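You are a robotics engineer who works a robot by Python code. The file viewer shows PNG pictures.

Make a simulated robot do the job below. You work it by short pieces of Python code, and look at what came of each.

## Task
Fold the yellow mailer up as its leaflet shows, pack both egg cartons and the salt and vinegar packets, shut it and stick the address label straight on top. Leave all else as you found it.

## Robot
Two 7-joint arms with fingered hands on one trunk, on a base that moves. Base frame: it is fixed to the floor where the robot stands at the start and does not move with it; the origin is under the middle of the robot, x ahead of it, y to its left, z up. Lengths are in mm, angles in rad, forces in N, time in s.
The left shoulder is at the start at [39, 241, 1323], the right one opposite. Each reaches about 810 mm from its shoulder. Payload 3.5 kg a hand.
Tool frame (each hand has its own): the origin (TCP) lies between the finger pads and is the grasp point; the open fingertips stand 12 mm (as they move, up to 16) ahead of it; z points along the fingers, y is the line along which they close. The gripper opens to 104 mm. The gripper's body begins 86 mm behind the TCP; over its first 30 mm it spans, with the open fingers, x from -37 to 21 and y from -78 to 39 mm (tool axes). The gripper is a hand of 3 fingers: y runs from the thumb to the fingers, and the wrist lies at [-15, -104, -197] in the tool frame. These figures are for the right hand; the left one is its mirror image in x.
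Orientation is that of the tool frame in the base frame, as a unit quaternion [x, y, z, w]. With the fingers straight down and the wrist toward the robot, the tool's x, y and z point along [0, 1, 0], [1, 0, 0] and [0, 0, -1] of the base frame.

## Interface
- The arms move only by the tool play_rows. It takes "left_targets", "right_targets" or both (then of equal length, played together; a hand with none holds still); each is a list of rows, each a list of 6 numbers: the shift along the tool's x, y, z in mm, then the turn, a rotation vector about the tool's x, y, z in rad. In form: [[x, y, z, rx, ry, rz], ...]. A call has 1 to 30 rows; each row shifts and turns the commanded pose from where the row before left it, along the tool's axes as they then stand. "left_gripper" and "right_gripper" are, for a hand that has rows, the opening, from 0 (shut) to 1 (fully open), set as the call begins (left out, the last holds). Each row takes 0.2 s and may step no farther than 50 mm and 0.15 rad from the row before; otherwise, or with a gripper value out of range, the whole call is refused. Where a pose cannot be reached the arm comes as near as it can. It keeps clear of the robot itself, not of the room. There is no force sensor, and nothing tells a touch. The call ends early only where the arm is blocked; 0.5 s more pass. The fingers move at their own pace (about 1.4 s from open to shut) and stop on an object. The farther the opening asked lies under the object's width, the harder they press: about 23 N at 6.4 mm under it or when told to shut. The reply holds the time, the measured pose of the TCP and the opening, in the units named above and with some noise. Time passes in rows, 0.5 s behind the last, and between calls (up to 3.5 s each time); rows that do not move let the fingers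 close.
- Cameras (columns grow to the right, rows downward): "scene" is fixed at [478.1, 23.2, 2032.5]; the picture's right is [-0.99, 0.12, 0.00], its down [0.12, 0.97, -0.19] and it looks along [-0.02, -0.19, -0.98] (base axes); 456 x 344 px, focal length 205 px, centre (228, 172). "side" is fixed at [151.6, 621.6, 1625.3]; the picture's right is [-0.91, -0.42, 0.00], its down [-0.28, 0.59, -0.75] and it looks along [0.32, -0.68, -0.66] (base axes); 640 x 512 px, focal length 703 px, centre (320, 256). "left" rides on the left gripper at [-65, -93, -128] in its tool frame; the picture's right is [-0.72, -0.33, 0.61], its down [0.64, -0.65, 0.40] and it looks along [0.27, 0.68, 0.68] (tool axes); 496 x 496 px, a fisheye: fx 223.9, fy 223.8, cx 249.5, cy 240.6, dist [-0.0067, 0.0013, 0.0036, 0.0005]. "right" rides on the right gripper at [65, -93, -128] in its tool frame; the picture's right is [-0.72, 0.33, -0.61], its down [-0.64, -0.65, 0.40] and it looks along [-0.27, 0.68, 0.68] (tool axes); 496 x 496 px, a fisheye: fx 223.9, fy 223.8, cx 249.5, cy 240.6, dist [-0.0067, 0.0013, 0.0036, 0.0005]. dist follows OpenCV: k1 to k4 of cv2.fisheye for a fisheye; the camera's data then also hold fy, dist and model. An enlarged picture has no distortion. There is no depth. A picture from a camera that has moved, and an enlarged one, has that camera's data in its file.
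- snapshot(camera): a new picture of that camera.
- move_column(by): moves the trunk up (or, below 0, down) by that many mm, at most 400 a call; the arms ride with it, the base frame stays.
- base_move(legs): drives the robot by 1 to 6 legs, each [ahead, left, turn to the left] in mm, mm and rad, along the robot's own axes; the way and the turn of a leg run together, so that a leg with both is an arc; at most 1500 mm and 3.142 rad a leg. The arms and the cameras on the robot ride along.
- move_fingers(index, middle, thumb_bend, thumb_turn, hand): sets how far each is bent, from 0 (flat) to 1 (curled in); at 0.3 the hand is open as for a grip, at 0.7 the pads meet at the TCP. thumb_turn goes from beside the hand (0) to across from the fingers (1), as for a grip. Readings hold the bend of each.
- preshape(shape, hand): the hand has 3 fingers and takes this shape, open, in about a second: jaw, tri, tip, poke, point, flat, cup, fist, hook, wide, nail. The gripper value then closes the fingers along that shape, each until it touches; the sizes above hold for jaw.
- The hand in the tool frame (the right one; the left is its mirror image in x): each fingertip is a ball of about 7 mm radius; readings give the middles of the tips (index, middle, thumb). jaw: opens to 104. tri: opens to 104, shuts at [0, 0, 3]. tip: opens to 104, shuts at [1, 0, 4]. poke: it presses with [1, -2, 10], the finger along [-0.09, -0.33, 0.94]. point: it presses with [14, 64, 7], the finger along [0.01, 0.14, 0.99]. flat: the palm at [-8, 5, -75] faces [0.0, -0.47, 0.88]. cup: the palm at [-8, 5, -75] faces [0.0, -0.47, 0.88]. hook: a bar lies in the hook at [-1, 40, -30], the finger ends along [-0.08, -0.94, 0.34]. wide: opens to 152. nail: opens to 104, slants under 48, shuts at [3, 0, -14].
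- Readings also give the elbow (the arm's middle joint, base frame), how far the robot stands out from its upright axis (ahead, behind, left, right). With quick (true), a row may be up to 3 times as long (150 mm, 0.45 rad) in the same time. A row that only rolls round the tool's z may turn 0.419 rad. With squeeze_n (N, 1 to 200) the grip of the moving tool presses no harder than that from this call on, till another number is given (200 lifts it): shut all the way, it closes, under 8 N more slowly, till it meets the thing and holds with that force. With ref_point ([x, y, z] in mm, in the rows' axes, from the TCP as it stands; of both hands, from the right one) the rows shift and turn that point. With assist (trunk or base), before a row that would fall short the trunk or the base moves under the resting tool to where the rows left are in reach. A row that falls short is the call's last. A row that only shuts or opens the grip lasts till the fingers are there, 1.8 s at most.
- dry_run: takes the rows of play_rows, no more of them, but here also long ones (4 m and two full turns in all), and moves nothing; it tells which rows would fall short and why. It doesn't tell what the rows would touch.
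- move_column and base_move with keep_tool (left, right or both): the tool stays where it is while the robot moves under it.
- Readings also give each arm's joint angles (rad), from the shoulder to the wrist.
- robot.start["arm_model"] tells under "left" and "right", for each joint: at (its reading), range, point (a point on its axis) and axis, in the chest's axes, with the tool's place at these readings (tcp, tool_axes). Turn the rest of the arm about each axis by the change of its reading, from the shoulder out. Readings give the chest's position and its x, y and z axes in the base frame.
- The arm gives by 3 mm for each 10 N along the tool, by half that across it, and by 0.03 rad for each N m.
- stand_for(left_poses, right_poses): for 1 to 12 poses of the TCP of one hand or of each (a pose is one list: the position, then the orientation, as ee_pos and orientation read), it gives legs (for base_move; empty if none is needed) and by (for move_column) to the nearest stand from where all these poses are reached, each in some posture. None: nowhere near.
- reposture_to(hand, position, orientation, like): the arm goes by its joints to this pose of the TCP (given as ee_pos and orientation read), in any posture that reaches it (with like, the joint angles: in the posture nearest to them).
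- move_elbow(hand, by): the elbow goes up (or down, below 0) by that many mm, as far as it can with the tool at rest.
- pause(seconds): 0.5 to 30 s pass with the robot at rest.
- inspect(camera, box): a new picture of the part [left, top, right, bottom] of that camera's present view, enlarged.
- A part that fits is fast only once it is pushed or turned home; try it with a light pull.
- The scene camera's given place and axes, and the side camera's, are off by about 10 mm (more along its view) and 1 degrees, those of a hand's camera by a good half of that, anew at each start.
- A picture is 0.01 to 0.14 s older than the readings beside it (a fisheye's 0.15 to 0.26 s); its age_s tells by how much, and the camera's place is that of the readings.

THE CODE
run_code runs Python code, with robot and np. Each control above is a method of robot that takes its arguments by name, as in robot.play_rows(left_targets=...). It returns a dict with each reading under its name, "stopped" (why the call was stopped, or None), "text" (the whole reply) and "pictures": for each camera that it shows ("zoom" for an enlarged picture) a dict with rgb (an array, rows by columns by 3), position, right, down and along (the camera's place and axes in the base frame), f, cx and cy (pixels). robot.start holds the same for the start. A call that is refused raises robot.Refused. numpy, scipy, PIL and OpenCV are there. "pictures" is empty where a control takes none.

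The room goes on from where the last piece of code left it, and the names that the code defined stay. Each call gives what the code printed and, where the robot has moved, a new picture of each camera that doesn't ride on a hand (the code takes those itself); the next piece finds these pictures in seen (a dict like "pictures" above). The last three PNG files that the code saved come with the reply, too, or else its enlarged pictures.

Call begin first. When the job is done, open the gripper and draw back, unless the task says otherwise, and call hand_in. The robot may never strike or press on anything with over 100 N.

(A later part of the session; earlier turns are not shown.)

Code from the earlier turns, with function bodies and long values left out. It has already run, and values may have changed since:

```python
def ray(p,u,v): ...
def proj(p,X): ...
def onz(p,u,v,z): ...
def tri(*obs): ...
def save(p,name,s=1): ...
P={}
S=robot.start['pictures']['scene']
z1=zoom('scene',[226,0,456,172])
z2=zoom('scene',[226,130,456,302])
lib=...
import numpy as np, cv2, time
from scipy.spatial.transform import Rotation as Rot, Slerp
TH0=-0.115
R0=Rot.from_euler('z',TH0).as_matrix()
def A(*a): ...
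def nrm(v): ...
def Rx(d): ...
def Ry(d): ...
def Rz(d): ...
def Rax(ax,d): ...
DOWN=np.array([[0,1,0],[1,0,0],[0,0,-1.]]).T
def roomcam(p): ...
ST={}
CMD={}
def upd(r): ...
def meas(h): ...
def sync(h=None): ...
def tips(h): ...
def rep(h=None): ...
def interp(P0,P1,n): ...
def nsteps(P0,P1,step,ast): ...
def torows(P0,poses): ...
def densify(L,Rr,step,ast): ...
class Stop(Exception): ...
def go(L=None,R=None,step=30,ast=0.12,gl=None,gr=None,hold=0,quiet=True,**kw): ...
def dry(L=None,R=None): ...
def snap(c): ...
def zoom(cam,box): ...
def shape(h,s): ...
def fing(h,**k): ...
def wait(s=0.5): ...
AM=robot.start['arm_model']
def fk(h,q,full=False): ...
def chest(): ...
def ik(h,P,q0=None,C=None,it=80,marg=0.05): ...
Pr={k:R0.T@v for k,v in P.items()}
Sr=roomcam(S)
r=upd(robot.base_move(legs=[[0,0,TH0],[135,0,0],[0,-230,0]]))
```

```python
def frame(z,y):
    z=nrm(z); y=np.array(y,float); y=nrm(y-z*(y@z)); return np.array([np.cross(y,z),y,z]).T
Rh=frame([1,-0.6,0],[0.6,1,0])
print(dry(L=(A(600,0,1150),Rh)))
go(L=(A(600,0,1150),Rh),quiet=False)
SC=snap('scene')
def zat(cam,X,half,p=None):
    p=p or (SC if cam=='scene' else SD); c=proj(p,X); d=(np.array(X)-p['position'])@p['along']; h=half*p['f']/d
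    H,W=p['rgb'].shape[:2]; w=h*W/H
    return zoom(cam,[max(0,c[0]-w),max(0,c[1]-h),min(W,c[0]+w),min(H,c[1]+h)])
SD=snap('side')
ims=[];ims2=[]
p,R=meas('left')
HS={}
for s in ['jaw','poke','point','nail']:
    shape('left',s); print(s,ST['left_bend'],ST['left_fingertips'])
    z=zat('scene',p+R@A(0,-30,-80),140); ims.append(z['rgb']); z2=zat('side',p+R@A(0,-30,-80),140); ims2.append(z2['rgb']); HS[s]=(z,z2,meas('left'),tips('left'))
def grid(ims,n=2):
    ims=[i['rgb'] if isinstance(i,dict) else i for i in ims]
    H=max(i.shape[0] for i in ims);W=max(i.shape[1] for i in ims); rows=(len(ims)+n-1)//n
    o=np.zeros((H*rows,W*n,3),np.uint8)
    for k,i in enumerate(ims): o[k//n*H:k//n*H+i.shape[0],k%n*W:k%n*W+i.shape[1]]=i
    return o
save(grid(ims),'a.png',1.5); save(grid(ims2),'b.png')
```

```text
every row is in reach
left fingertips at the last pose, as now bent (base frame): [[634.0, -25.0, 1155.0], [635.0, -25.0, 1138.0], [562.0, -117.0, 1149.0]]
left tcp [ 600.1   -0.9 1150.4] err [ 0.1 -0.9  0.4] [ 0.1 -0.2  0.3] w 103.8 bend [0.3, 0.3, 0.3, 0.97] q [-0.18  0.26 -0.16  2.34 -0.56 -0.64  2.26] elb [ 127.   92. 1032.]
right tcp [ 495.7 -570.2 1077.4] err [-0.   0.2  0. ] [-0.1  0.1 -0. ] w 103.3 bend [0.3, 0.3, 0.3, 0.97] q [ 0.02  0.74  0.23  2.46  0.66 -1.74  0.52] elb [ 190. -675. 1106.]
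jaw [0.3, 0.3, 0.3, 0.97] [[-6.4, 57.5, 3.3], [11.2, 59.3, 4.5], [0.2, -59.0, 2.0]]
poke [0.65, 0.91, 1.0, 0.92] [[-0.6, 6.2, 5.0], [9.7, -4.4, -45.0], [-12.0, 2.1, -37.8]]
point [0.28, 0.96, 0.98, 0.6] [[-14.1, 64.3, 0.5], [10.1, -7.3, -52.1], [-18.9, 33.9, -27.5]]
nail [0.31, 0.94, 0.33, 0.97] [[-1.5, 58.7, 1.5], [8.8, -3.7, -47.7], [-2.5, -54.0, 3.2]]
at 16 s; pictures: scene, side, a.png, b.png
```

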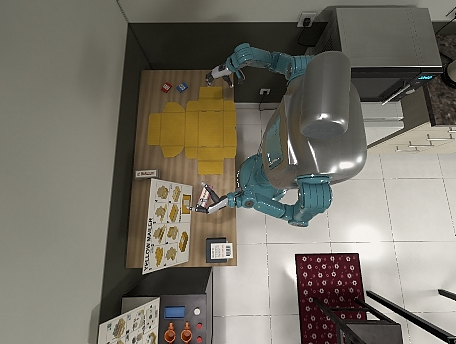

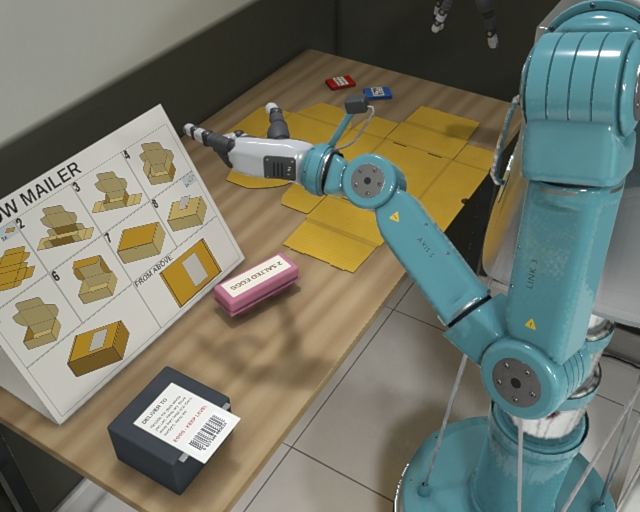

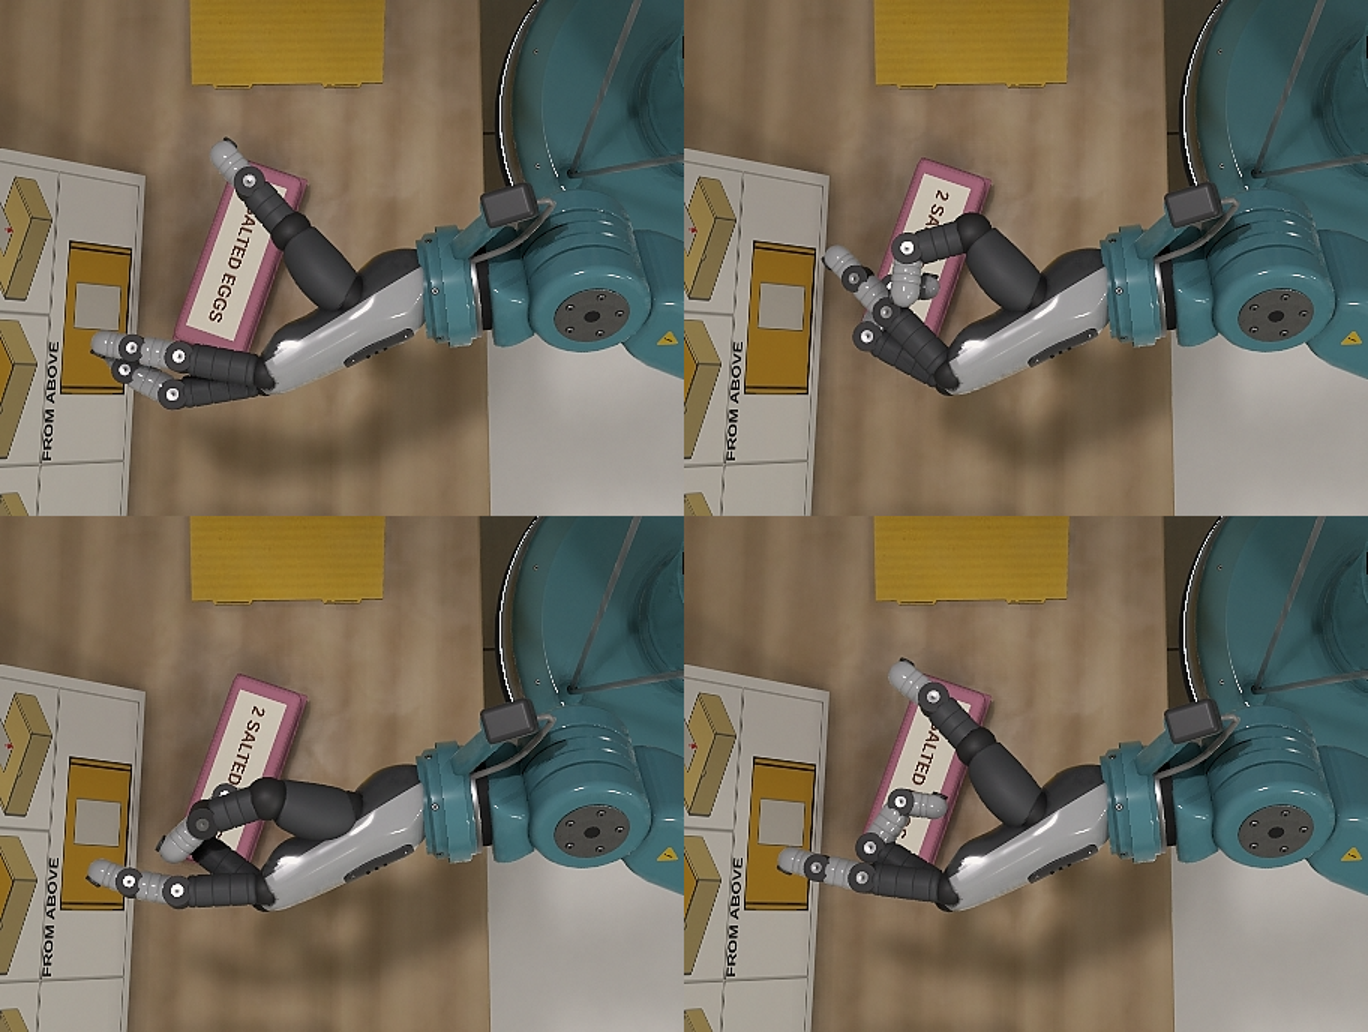

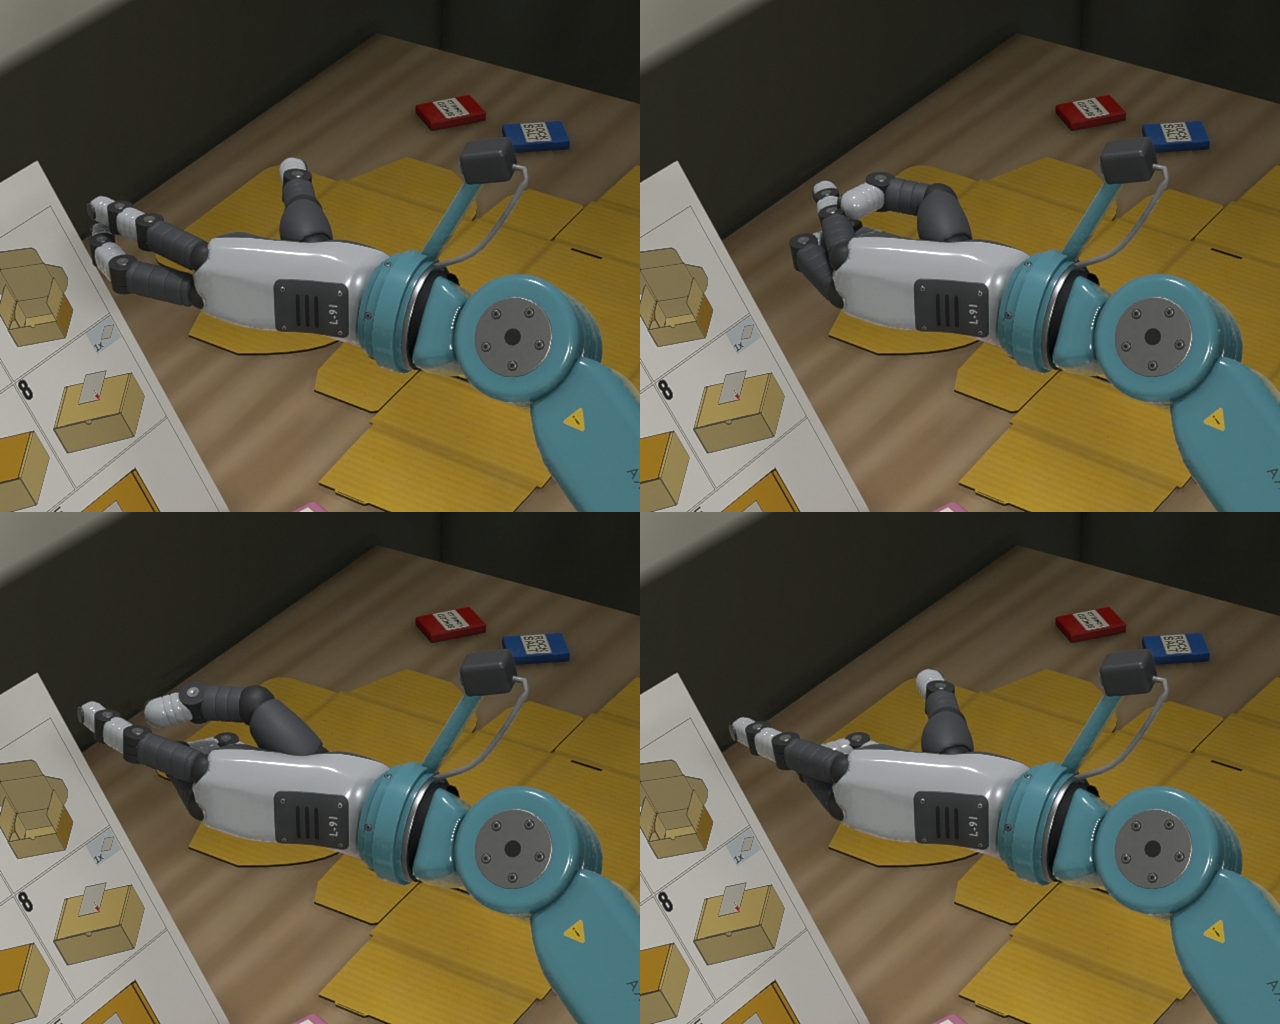

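```python
ims=[]
p,R=meas('left')
def rec(name):
    print(name,ST['left_width'],ST['left_bend'],ST['left_fingertips'])
    z=zat('scene',p+R@A(0,-10,-50),100); ims.append(z['rgb']); HS[name]=(z,None,meas('left'),tips('left'))
go(L=(None,None),gl=0.42,hold=3); rec('nail44')
go(L=(None,None),gl=0.2,hold=3); rec('nail20')
go(L=(None,None),gl=0.0,hold=3); rec('nail0')
shape('left','jaw'); go(L=(None,None),gl=0.25,hold=4); rec('jaw25')
go(L=(None,None),gl=0.0,hold=3); rec('jaw0')
shape('left','wide'); rec('wide')
shape('left','flat'); rec('flat')
shape('left','hook'); rec('hook')
shape('left','tip'); go(L=(None,None),gl=0.0,hold=6); rec('tip0')
save(grid(ims,3),'a.png',1.2)
shape('left','jaw')
FT={}
for b in [0,0.1,0.2,0.3,0.4,0.5,0.6,0.7,0.8,0.9,1.0]:
    fing('left',index=b,middle=b,thumb_bend=0,thumb_turn=0.97); FT[b]=ST['left_fingertips']; print(b,ST['left_bend'],ST['left_fingertips'])
fing('left',index=0,middle=0)
for tt in (0.97,0.5,0):
  for b in [0,0.15,0.3,0.5,0.7,1.0]:
    fing('left',thumb_bend=b,thumb_turn=tt); print(tt,b,ST['left_bend'],ST['left_fingertips'][2])
shape('left','jaw')
```

```text
nail44 44.2 [0.62, 0.93, 0.4, 1.0] [[-0.7, 28.6, -13.6], [8.3, -4.1, -47.4], [-1.3, -30.0, -15.7]]
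nail20 20.3 [0.72, 0.93, 0.5, 1.0] [[-1.4, 18.4, -13.1], [8.3, -4.1, -47.4], [-2.8, -17.7, -15.2]]
nail0 0.1 [0.77, 0.97, 0.52, 1.0] [[-3.6, 3.6, -13.4], [9.0, -4.1, -52.8], [-2.3, -5.3, -15.1]]
jaw25 26.5 [0.6, 0.6, 0.6, 1.0] [[-6.3, 19.5, 4.3], [11.2, 20.3, 4.0], [-0.1, -21.2, 3.3]]
jaw0 0.1 [0.71, 0.72, 0.71, 1.0] [[-6.6, 3.2, 3.2], [9.9, 0.8, 2.4], [0.8, -2.6, 2.0]]
wide 144.7 [0.19, 0.19, 0.02, 1.0] [[-6.7, 77.1, -9.4], [11.5, 79.5, -10.3], [1.0, -78.9, -10.6]]
flat 96.2 [0.0, 0.0, 0.32, 0.1] [[-10.7, 95.9, -23.4], [11.2, 105.6, -20.0], [-53.9, 49.8, -45.6]]
hook 39.8 [0.57, 0.48, 0.34, 0.11] [[-7.0, 34.8, -16.0], [10.2, 41.5, -7.9], [-49.2, 50.0, -43.3]]
tip0 0.0 [0.71, 1.0, 0.71, 1.0] [[-2.0, 0.9, 4.0], [8.9, -3.5, -57.4], [2.8, -6.0, 2.2]]
0 [0.22, 0.07, 0.05, 0.92] [[-9.2, 69.1, -2.5], [12.1, 97.8, -12.7], [-6.7, -77.2, -5.8]]
0.1 [0.11, 0.1, 0.05, 0.91] [[-8.9, 84.3, -12.2], [11.0, 91.8, -7.1], [-6.7, -77.2, -5.8]]
0.2 [0.19, 0.2, 0.05, 0.92] [[-7.4, 72.6, -3.7], [10.5, 75.7, -0.1], [-6.7, -77.2, -5.8]]
0.3 [0.3, 0.3, 0.05, 0.92] [[-5.6, 59.3, 2.7], [10.4, 58.6, 3.5], [-6.7, -77.2, -5.8]]
0.4 [0.3, 0.4, 0.05, 0.92] [[-7.0, 59.0, 2.7], [11.2, 46.1, 4.5], [-6.7, -77.2, -5.8]]
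0.5 [0.48, 0.5, 0.04, 0.92] [[-6.8, 35.1, 5.3], [10.8, 32.8, 4.4], [-6.7, -77.2, -5.8]]
0.6 [0.6, 0.6, 0.04, 0.92] [[-5.8, 19.7, 4.0], [11.4, 19.5, 4.2], [-6.7, -77.2, -5.8]]
0.7 [0.7, 0.7, 0.04, 0.92] [[-5.3, 6.7, 4.4], [10.3, 7.4, 3.2], [-6.7, -77.2, -5.8]]
0.8 [0.77, 0.79, 0.04, 0.92] [[-5.1, -8.4, -8.1], [9.4, -8.9, -12.6], [-6.7, -77.2, -5.8]]
0.9 [0.85, 0.89, 0.04, 0.92] [[-4.4, -17.4, -26.0], [9.2, -14.6, -35.7], [-6.7, -77.2, -5.8]]
1.0 [0.93, 0.99, 0.04, 0.92] [[-4.2, -15.3, -44.5], [9.9, -7.9, -56.1], [-6.7, -77.2, -5.8]]
0.97 0 [0.32, 0.38, 0.03, 0.92] [-7.3, -78.0, -6.7]
0.97 0.15 [0.05, 0.15, 0.21, 0.94] [-6.0, -71.1, -2.5]
0.97 0.3 [0.0, 0.02, 0.3, 0.96] [-4.7, -61.0, 1.0]
0.97 0.5 [0.0, 0.0, 0.32, 1.0] [-1.9, -51.7, 3.2]
0.97 0.7 [0.0, 0.0, 0.33, 1.0] [-2.8, -21.1, 6.9]
0.97 1.0 [0.0, 0.0, 0.76, 0.85] [-8.0, 13.2, -2.1]
0.5 0 [0.0, 0.0, 0.25, 0.4] [-71.6, -56.9, -22.4]
0.5 0.15 [0.0, 0.0, 0.22, 0.53] [-70.8, -67.2, -27.0]
0.5 0.3 [0.0, 0.0, 0.3, 0.49] [-71.0, -55.4, -21.5]
0.5 0.5 [0.0, 0.0, 0.32, 0.54] [-69.5, -47.2, -18.6]
0.5 0.7 [0.0, 0.0, 0.05, 0.47] [-64.1, -20.6, -11.3]
0.5 1.0 [0.0, 0.0, 0.83, 0.32] [-48.8, 18.3, -17.5]
0 0 [0.0, 0.0, 0.27, 0.09] [-106.6, -31.9, -74.0]
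0 0.15 [0.0, 0.0, 0.16, 0.02] [-107.8, -40.5, -86.1]
0 0.3 [0.0, 0.0, 0.34, 0.03] [-108.3, -29.5, -80.2]
0 0.5 [0.0, 0.0, 0.41, 0.1] [-100.3, -4.6, -73.4]
0 0.7 [0.0, 0.0, 0.33, 0.06] [-96.2, 16.1, -70.2]
0 1.0 [0.0, 0.0, 0.92, 0.2] [-63.5, 41.0, -55.1]
at 75 s; pictures: scene, side, a.png
```

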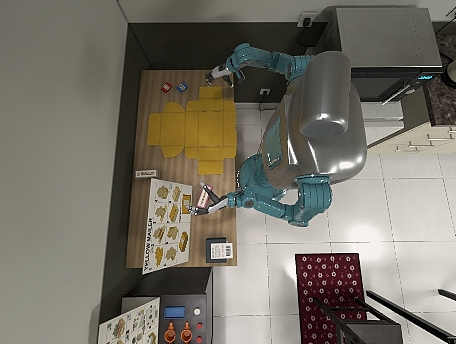

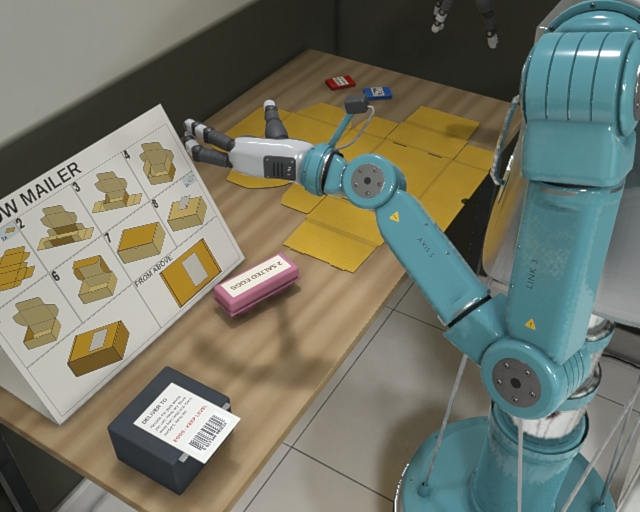

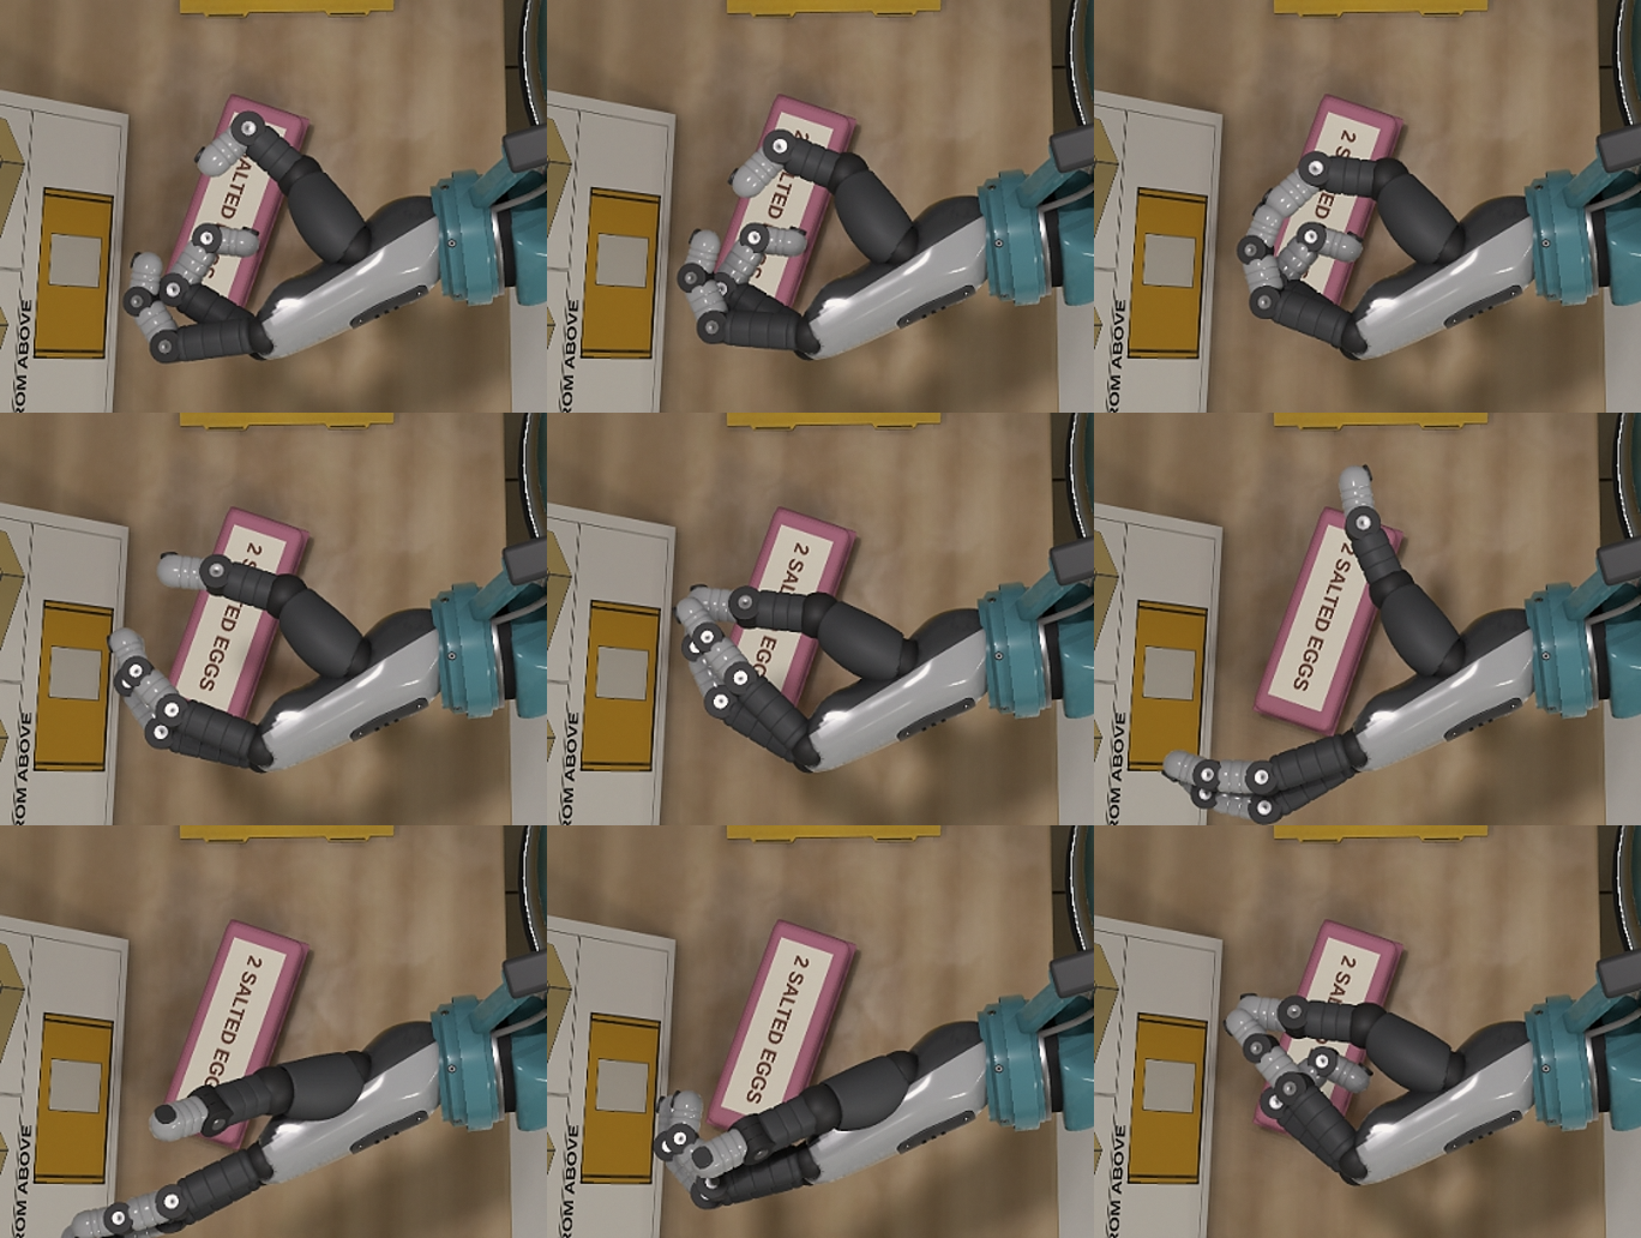

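```python
def ori(yaw=0,pitch=0,roll=0):
    # yaw about up; pitch>0 swings fingers toward tool +y; roll about tool y
    return Rz(yaw)@DOWN@Rx(-pitch)@Ry(roll)
go(L=[(A(560,60,1100),Rh),(A(520,100,1050),ori(0))],quiet=False)
CAL=[]
def calshot(h):
    wait(0.6); p=snap(h); CAL.append((h,p,meas(h)))
for pos,o in [((520,-600,950),(0,0,0)),((600,-560,930),(45,0,0)),((620,-520,960),(85,0,0)),((520,-480,900),(20,-15,0)),((700,-600,960),(30,0,0)),((560,-420,980),(50,10,0))]:
    go(R=(A(*pos),ori(*o)),quiet=True); rep('right'); calshot('right')
go(R=(A(520,-680,1050),ori(10)))
for pos,o in [((540,-200,960),(-10,0,0)),((600,-300,930),(-45,0,0)),((620,-330,960),(-85,0,0)),((540,-380,900),(-30,-15,0)),((680,-280,980),(-40,0,0)),((520,-100,1000),(-60,10,0))]:
    go(L=(A(*pos),ori(*o)),quiet=True); rep('left'); calshot('left')
go(L=(A(500,150,1050),ori(0,20)))
save(grid([c[1] for c in CAL],4),'a.png',0.9)
def ortho(p,u0,u1,v0,v1,z,s=1.0):
    # picture: up=+u, left=+v
    U,V=np.meshgrid(np.arange(u1,u0,-1/s),np.arange(v1,v0,-1/s),indexing='ij')
    return sample(p,np.stack([U,V,np.full_like(U,z)],-1))
def projn(p,X):
    d=np.asarray(X,float)-p['position']; x,y,z=d@p['right'],d@p['down'],d@p['along']
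    if p.get('model')=='fisheye':
        r=np.hypot(x,y)+1e-9; th=np.arctan2(r,z); k=p['dist']; td=th*(1+k[0]*th**2+k[1]*th**4+k[2]*th**6+k[3]*th**8)
        return np.stack([p['cx']+p['f']*td*x/r,p['cy']+p['fy']*td*y/r],-1)
    z=np.maximum(z,1e-3)
    return np.stack([p['cx']+p['f']*x/z,p['cy']+p.get('fy',p['f'])*y/z],-1)
def sample(p,X):
    m=projn(p,X).astype(np.float32); return cv2.remap(p['rgb'],m[...,0]-0.5,m[...,1]-0.5,cv2.INTER_CUBIC)
save(grid([ortho(c[1],380,1000,-800,-100,817,0.6) for c in CAL],4),'b.png')
```

```text
left tcp [ 519.8   99.5 1048.7] err [-0.2 -0.5 -1.3] [0.  0.  0.3] w 102.7 bend [0.32, 0.3, 0.3, 0.97] q [-0.82  1.78  0.49  2.36  0.71 -0.92  1.3 ] elb [ 244.  309. 1350.]
right tcp [ 496.1 -570.5 1077.4] err [ 0.4 -0.2  0. ] [-0.1  0.1 -0. ] w 103.3 bend [0.3, 0.3, 0.3, 0.97] q [ 0.02  0.74  0.23  2.46  0.66 -1.74  0.52] elb [ 190. -675. 1106.]
right tcp [ 518.4 -598.3  951.5] err [-1.6  1.7  1.5] [-0.1  0.1  0.1] w 103.6 bend [0.3, 0.3, 0.3, 0.97] q [-0.18  0.66  0.17  2.12  0.58 -1.23  0.22] elb [ 147. -656. 1089.]
right tcp [ 599.5 -559.8  930.5] err [-0.5  0.2  0.5] [-0.1 -0.2  0.4] w 103.6 bend [0.3, 0.3, 0.3, 0.97] q [ 0.32  0.75 -0.21  1.57  1.18 -1.18 -0.7 ] elb [ 261. -668. 1114.]
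right tcp [ 620.5 -519.3  959.5] err [ 0.5  0.7 -0.5] [-0.1  0.1  0.3] w 103.6 bend [0.3, 0.3, 0.3, 0.97] q [ 0.72  0.64 -0.43  1.21  1.39 -1.56 -1.35] elb [ 347. -634. 1146.]
right tcp [ 518.3 -479.6  900. ] err [-1.7  0.4  0. ] [-0.2  0.3  0.1] w 103.6 bend [0.3, 0.3, 0.3, 0.97] q [ 0.18  0.63 -0.36  1.96  0.58 -1.42  0.17] elb [ 230. -633. 1076.]
right tcp [ 699.6 -600.7  959.2] err [-0.4 -0.7 -0.8] [-0.3  0.3 -0.2] w 103.6 bend [0.3, 0.3, 0.3, 0.97] q [ 0.68  0.64 -0.28  1.16  1.03 -1.17 -0.6 ] elb [ 340. -636. 1141.]
right tcp [ 558.6 -419.2  979.5] err [-1.4  0.8 -0.5] [ 0.1  0.2 -0.1] w 103.6 bend [0.3, 0.3, 0.3, 0.97] q [ 0.2   0.66 -0.26  2.01  1.02 -1.13 -0.4 ] elb [ 233. -645. 1086.]
left tcp [ 528.7  -59.5 1002. ] err [-11.3 140.5  42. ] [ 0.1 -0.1  5. ] w 102.7 bend [0.32, 0.3, 0.3, 0.97] q [-1.16  2.57  0.63  2.3   0.5  -1.02  2.09] elb [ 422.  166. 1392.]
left tcp [ 531.4  -60.2 1001.6] err [-68.6 239.8  71.6] [ 0.1  0.1 38.5] w 102.7 bend [0.32, 0.3, 0.3, 0.97] q [-1.15  2.57  0.62  2.29  0.49 -0.99  2.07] elb [ 424.  168. 1391.]
left tcp [ 566.4  -70.5 1030.9] err [-53.6 259.5  70.9] [ 0.1 -0.1 38.3] w 102.7 bend [0.32, 0.3, 0.3, 0.97] q [-0.96  2.57  0.46  2.05  0.52 -0.2   1.46] elb [ 406.  170. 1442.]
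left tcp [ 556.9  -99.3 1011.4] err [ 16.9 280.7 111.4] [-6.6 -7.9  1.7] w 102.7 bend [0.32, 0.3, 0.3, 0.97] q [-1.14  2.57  0.72  2.09  0.78 -0.61  1.48] elb [ 425.  163. 1398.]
left tcp [ 682.8   14.5 1098.1] err [  2.8 294.5 118.1] [-6.5 -7.9  1.9] w 102.7 bend [0.32, 0.3, 0.3, 0.97] q [-0.84  2.57  0.26  1.7   0.94  0.19  1.15] elb [ 384.  172. 1462.]
left tcp [ 517.8  189.8 1075.8] err [ -2.2 289.8  75.8] [-6.6 -8.   2. ] w 102.7 bend [0.32, 0.3, 0.3, 0.97] q [-0.39  2.07 -0.42  1.71  0.47  0.83  0.8 ] elb [ 252.  289. 1429.]
at 113 s; pictures: scene, side, a.png, b.png
```

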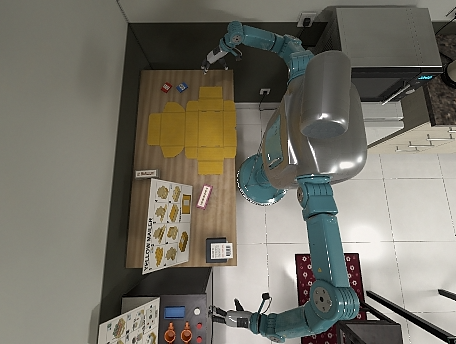

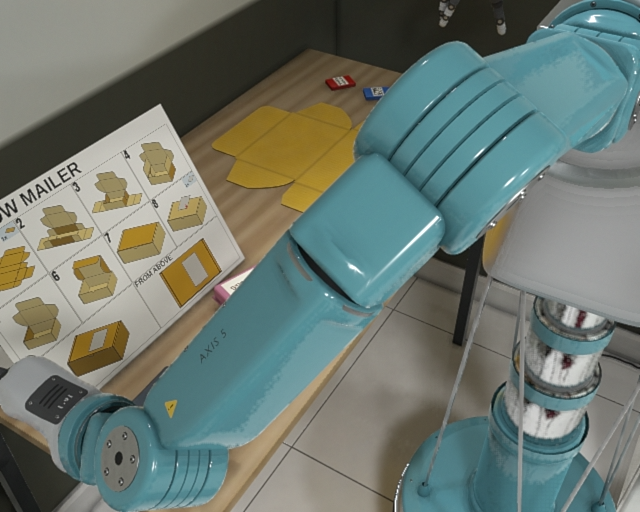

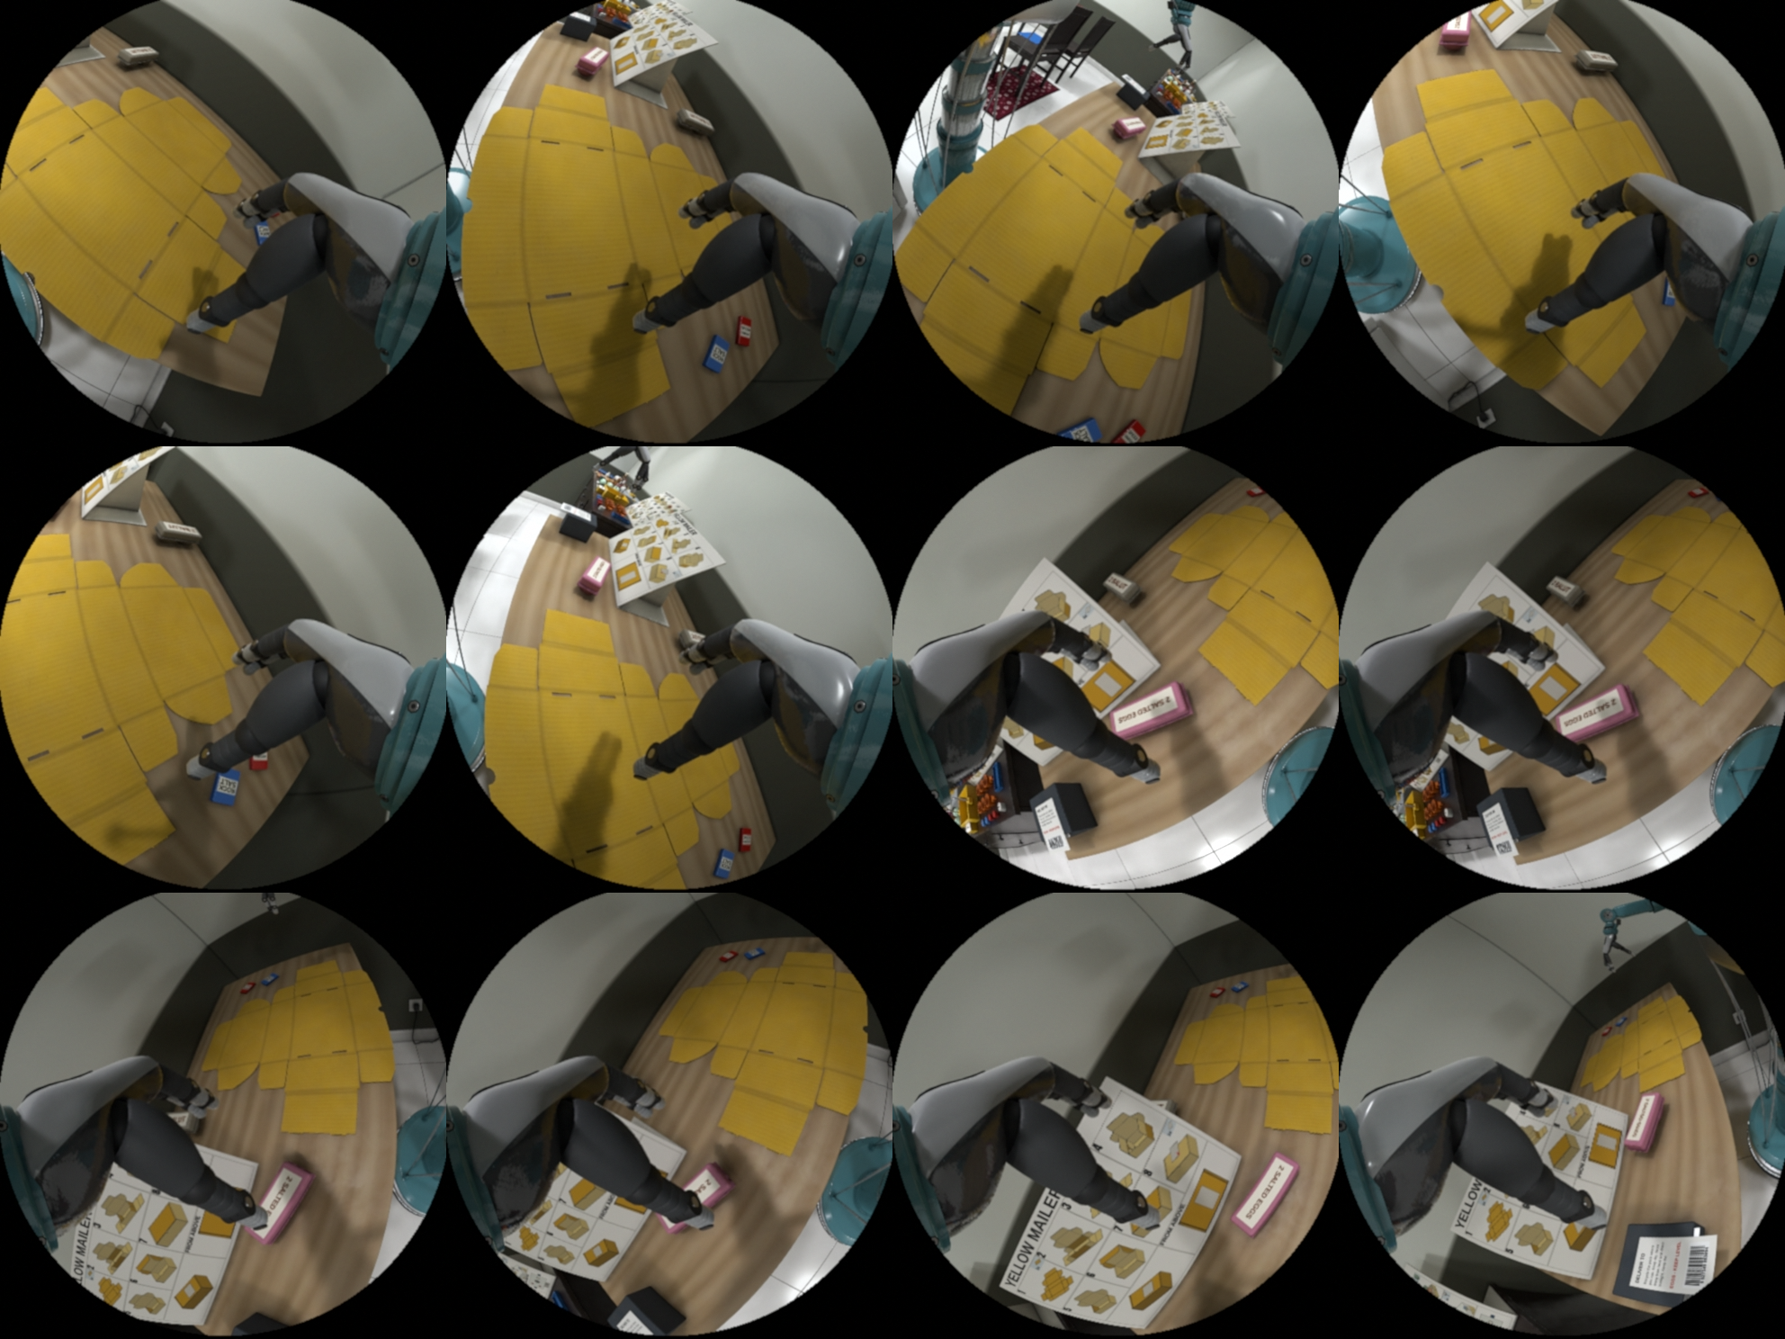

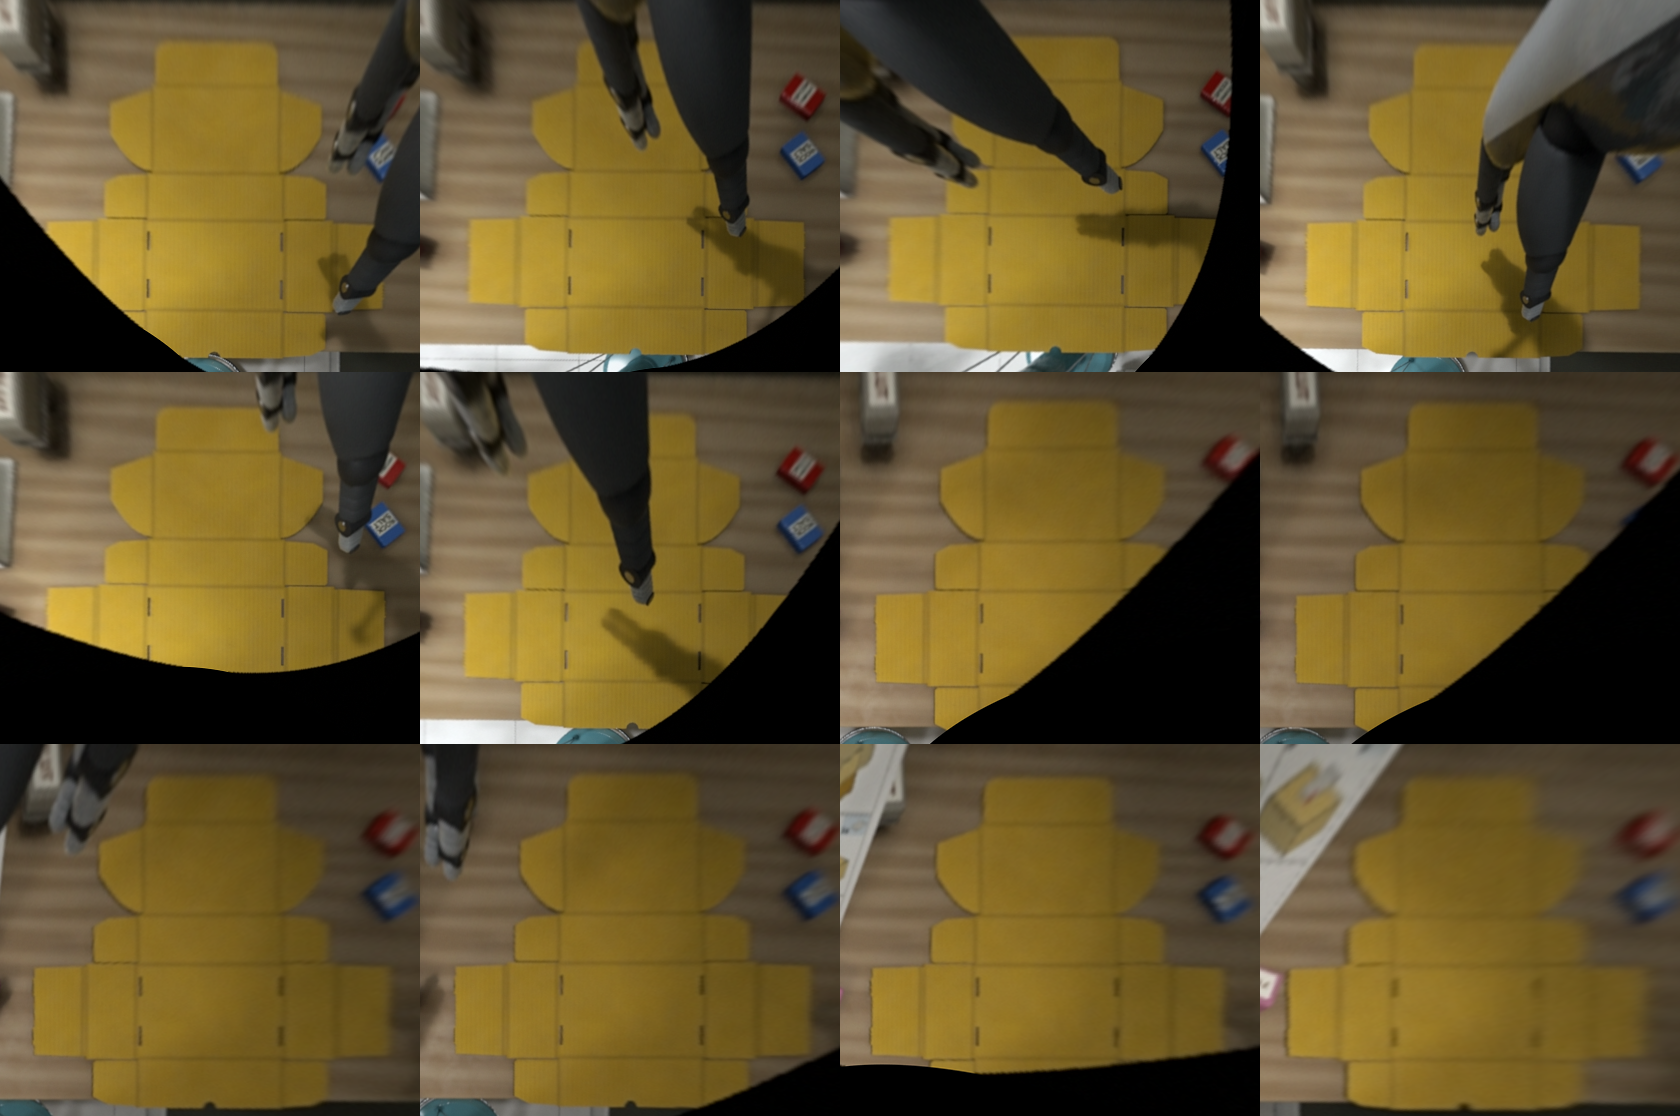

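```python
r=wait(0.5); print(r['text']); sync(); rep()
print(dry(L=(A(500,-300,1000),DOWN)))
a=robot.start['pictures']['scene']['rgb'][60:344,90:250]; b=robot.snapshot(camera='scene')['pictures']['scene']['rgb'][60:344,90:250]
save(np.hstack([a,b,np.clip(abs(a.astype(int)-b)*3,0,255).astype(np.uint8)]),'a.png',2.5)
for P_ in [(A(480,150,1050),ori(0,10)),(A(540,-200,960),ori(-10)),(A(560,-380,850),ori(-45)),(A(570,-316,870),ori(-90))]:
    q,e,pts=ik('left',P_,[0.3,0.6,0.03,2.2,0.62,-1.6,0.28]); print(q.round(2),round(e,3),pts[3].round(0))
```

```text
time_s: 113.4
left_ee_pos: [532.7, 384.8, 1091.7]
left_orientation: [0.706, 0.664, 0.119, 0.215]
left_width: 102.7
left_shape: jaw
left_bend: [0.32, 0.3, 0.3, 0.97]
left_fingertips: [[-6.0, 54.6, 4.8], [11.2, 58.4, 4.3], [-0.5, -59.6, 2.3]]
left_joint angles: [0.045, 1.948, -1.108, 1.388, 1.119, 0.798, 0.915]
left_elbow: [216.8, 283.9, 1411.7]
right_ee_pos: [438.8, -734.5, 1050.0]
right_orientation: [0.686, 0.728, 0.001, 0.001]
right_width: 103.6
right_shape: jaw
right_bend: [0.3, 0.3, 0.3, 0.97]
right_fingertips: [[5.8, 58.1, 2.5], [-11.3, 59.2, 4.3], [0.1, -58.8, 2.2]]
right_joint angles: [-0.201, 0.944, 0.48, 2.018, 1.094, -1.306, -0.056]
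right_elbow: [70.3, -731.8, 1156.1]
trunk travel left (down, up): [-418.0, 336.0]
robot x, y, heading: [102.9, -241.9, -0.112]
stands out: [465.0, 240.0, 746.0, 566.0]
chest position: [122.3, -241.3, 1325.6]
chest axes: [[0.9924, -0.1119, -0.0521], [0.112, 0.9937, 0.0], [0.0517, -0.0059, 0.9986]]
left tcp [ 485.   443.4 1091.7] err [0. 0. 0.] [0. 0. 0.] w 102.7 bend [0.32, 0.3, 0.3, 0.97] q [ 0.04  1.95 -1.11  1.39  1.12  0.8   0.92] elb [ 183.  307. 1412.]
right tcp [ 520.2 -679.3 1050. ] err [0. 0. 0.] [0. 0. 0.] w 103.6 bend [0.3, 0.3, 0.3, 0.97] q [-0.2   0.94  0.48  2.02  1.09 -1.31 -0.06] elb [ 154. -719. 1156.]
left hand would fall short: row 2, 3, 4 (row 2: joint 4, 5 at its end (1 is at the shoulder); short by 43.0 mm and 0.035 rad; another posture of the arm reaches the last pose; with assist the robot looks for a place from which the rows are in reach)
left fingertips at the last pose, as now bent (base frame): [[515.0, -369.0, 995.0], [521.0, -353.0, 995.0], [402.0, -350.0, 997.0]]
[-0.33  0.59  0.51  2.46  0.7  -1.34  0.18] 0.001 [ 100.  195. 1090.]
[ 0.34  0.1  -0.77  1.98 -0.09 -1.58  0.61] 0.0 [ 274.   26. 1041.]
[ 0.55 -0.24 -0.92  1.06  0.16 -0.91  0.16] 0.0 [ 321.  -80. 1081.]
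[ 0.76 -0.08 -0.9   0.98  1.01 -1.09 -0.95] 0.0 [ 376.  -30. 1108.]
at 113 s; pictures: scene, side, a.png
```

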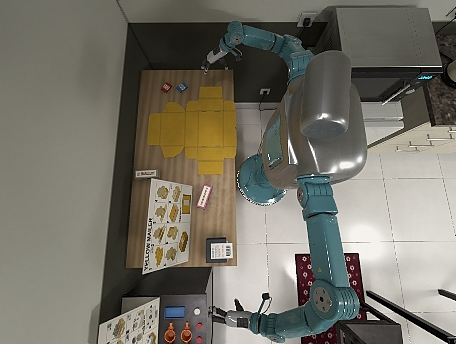

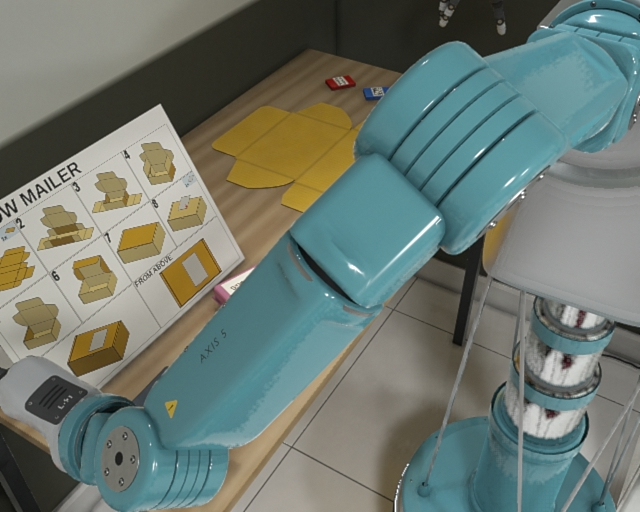

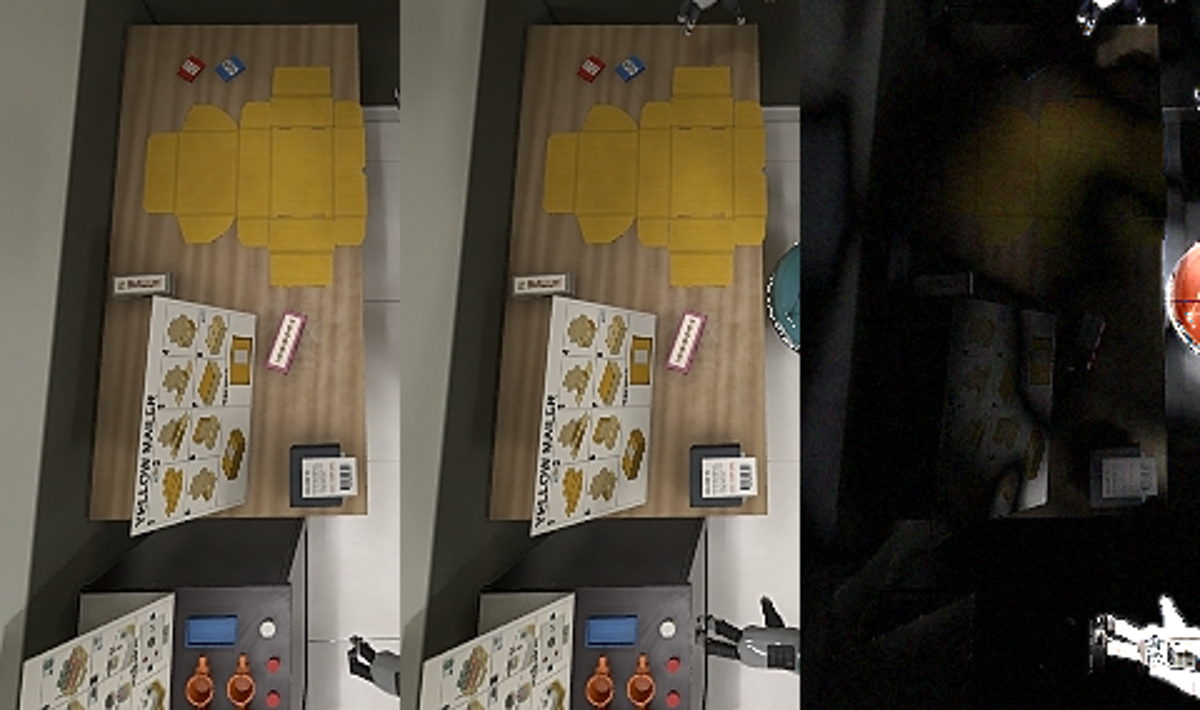

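```python
LAST={}
def go(L=None,R=None,step=30,ast=0.12,gl=None,gr=None,hold=0,quiet=True,check=True,tol=12,**kw):
    out=densify(L,R,step,ast)
    for h in out: out[h]+=[out[h][-1]]*hold
    n=len(next(iter(out.values())))
    for i in range(0,n,30):
        a={h+'_targets':torows(CMD[h],out[h][i:i+30]) for h in out}
        if check:
            t=robot.dry_run(**a)['text']
            if 'every row is in reach' not in t: print('DRY:',t.split('\n')[0:2]); raise Stop('dry')
        a.update(kw)
        if i==0:
            if gl is not None: a['left_gripper']=gl
            if gr is not None: a['right_gripper']=gr
        r=upd(robot.play_rows(**a)); LAST['r']=r
        for h in out: CMD[h]=out[h][i:i+30][-1]
        extra=[l for l in r['text'].split('\n') if l.split(':')[0] not in robot.start and l.strip()]
        if extra: print('NOTE:',extra)
        bad=[h for h in out if np.linalg.norm(meas(h)[0]-CMD[h][0])>tol or Rot.from_matrix(meas(h)[1].T@CMD[h][1]).magnitude()>0.1]
        if r['stopped'] or bad or any('short' in l for l in extra):
            print('STOPPED:',r['stopped'],bad); rep()
            for h in out: sync(h)
            raise Stop(r['stopped'])
    if not quiet: rep()
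    return r
def tobase(P): return list(map(float,R0@P[0])), list(map(float,Rot.from_matrix(R0@P[1]).as_quat()))
def repost(h,P,like):
    pos,q=tobase(P); r=upd(robot.reposture_to(hand=h,position=pos,orientation=q,like=[float(x) for x in like])); sync(h); rep(h)
    if r['stopped']: print(r['stopped'])
    return r
P_=(A(560,200,1050),ori(0,0))
q,e,pts=ik('left',P_,[0.2,0.6,0.03,2.2,0.62,-1.6,0.28]); print(q,e,pts[3])
r=repost('left',P_,q)
```

```text
[ 0.12  0.75  0.27  2.02  0.78 -1.5   0.12] 2.833056852149917e-05 [ 210.64  227.02 1112.38]
left tcp [ 560.9  199.9 1049.6] err [0. 0. 0.] [0. 0. 0.] w 102.8 bend [0.32, 0.3, 0.3, 0.97] q [ 0.11  0.78  0.27  2.02  0.79 -1.49  0.13] elb [ 210.  233. 1114.]
at 117 s; pictures: scene, side
```

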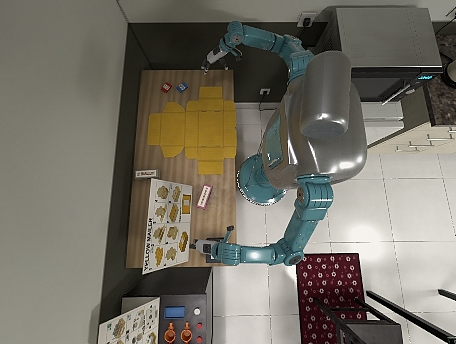

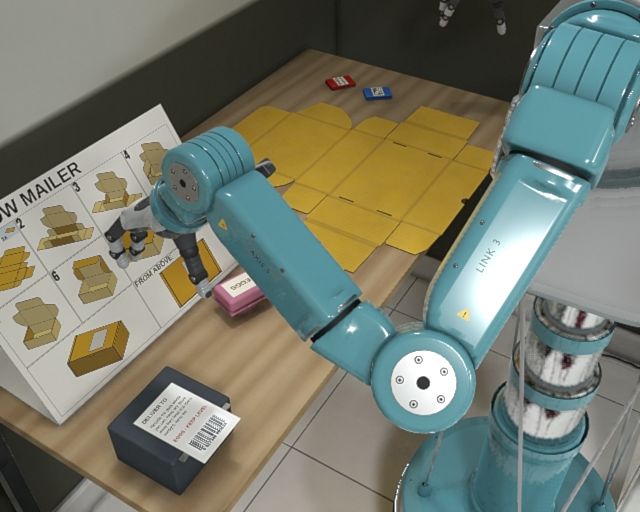

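```python
go(L=(A(560,-100,1000),ori(-20)),quiet=False)
for pos,o in [((560,-220,960),(-20,0,0)),((600,-300,930),(-45,0,0)),((620,-330,960),(-85,0,0)),((540,-380,900),(-30,-15,0)),((660,-280,970),(-40,0,0)),((540,-150,960),(-60,10,0))]:
    go(L=(A(*pos),ori(*o)),quiet=True); rep('left'); calshot('left')
go(L=(A(560,120,1030),ori(-10,0)))
save(grid([ortho(c[1],380,1000,-800,-100,817,0.8) for c in CAL[12:]],3),'b.png')
print(ST['robot x, y, heading'])
```

```text
NOTE: ["left joints allow a turn about the tool's z of: [3.84, -1.047]"]
left tcp [ 559.2  -99.4 1001.7] err [-0.8  0.6  1.7] [-0.1  0.3  0.3] w 102.8 bend [0.32, 0.3, 0.3, 0.97] q [ 0.37  0.35 -0.5   2.14  0.32 -1.59  0.34] elb [ 289.  108. 1056.]
right tcp [ 520.1 -679.3 1050. ] err [-0.1 -0.   0. ] [-0.1  0.1 -0. ] w 103.6 bend [0.3, 0.3, 0.3, 0.97] q [-0.2   0.95  0.48  2.02  1.1  -1.31 -0.05] elb [ 157. -718. 1157.]
NOTE: ["left joints allow a turn about the tool's z of: [2.967, -0.873]"]
left tcp [ 559.5 -221.   961.3] err [-0.5 -1.   1.3] [0.1 0.2 0.3] w 102.8 bend [0.32, 0.3, 0.3, 0.97] q [ 0.52  0.18 -0.89  1.88  0.13 -1.49  0.62] elb [ 321.   49. 1062.]
NOTE: ["left joints allow a turn about the tool's z of: [1.222, -0.873]"]
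left tcp [ 597.9 -299.   932.7] err [-2.1  1.   2.7] [-0.1  0.2  0.1] w 102.8 bend [0.32, 0.3, 0.3, 0.97] q [ 0.7   0.04 -0.96  1.44  0.44 -1.16  0.2 ] elb [ 365.    6. 1094.]
NOTE: ["left joints allow a turn about the tool's z of: [0.349, -1.745]"]
left tcp [ 619.6 -329.6  961.1] err [-0.4  0.4  1.1] [-0.   0.1 -0.1] w 102.8 bend [0.32, 0.3, 0.3, 0.97] q [ 1.03 -0.07 -1.06  0.96  1.2  -1.1  -0.74] elb [ 424.  -29. 1170.]
NOTE: ["left joints allow a turn about the tool's z of: [1.047, -0.349]"]
left tcp [ 540.6 -381.   901.6] err [ 0.6 -1.   1.6] [-0.1 -0.1  0.3] w 102.8 bend [0.32, 0.3, 0.3, 0.97] q [ 1.07 -0.24 -1.57  1.05  0.74 -1.17  0.89] elb [ 413.  -81. 1174.]
NOTE: ["left joints allow a turn about the tool's z of: [1.047, -1.396]"]
left tcp [ 660.3 -280.8  970.5] err [ 0.3 -0.8  0.5] [-0.1  0.1 -0.1] w 102.8 bend [0.32, 0.3, 0.3, 0.97] q [ 1.19  0.16 -1.44  1.29  0.83 -0.92  0.53] elb [ 443.   36. 1198.]
NOTE: ["left joints allow a turn about the tool's z of: [0.175, -1.92]"]
left tcp [ 539.5 -150.6  960.8] err [-0.5 -0.6  0.8] [ 0.1 -0.2 -0. ] w 102.8 bend [0.32, 0.3, 0.3, 0.97] q [ 1.08  0.82 -1.57  1.98  0.85 -0.56  0.29] elb [ 363.  219. 1207.]
NOTE: ["left joints allow a turn about the tool's z of: [3.491, -2.269]"]
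[102.9, -241.9, -0.112]
at 136 s; pictures: scene, side, b.png
```

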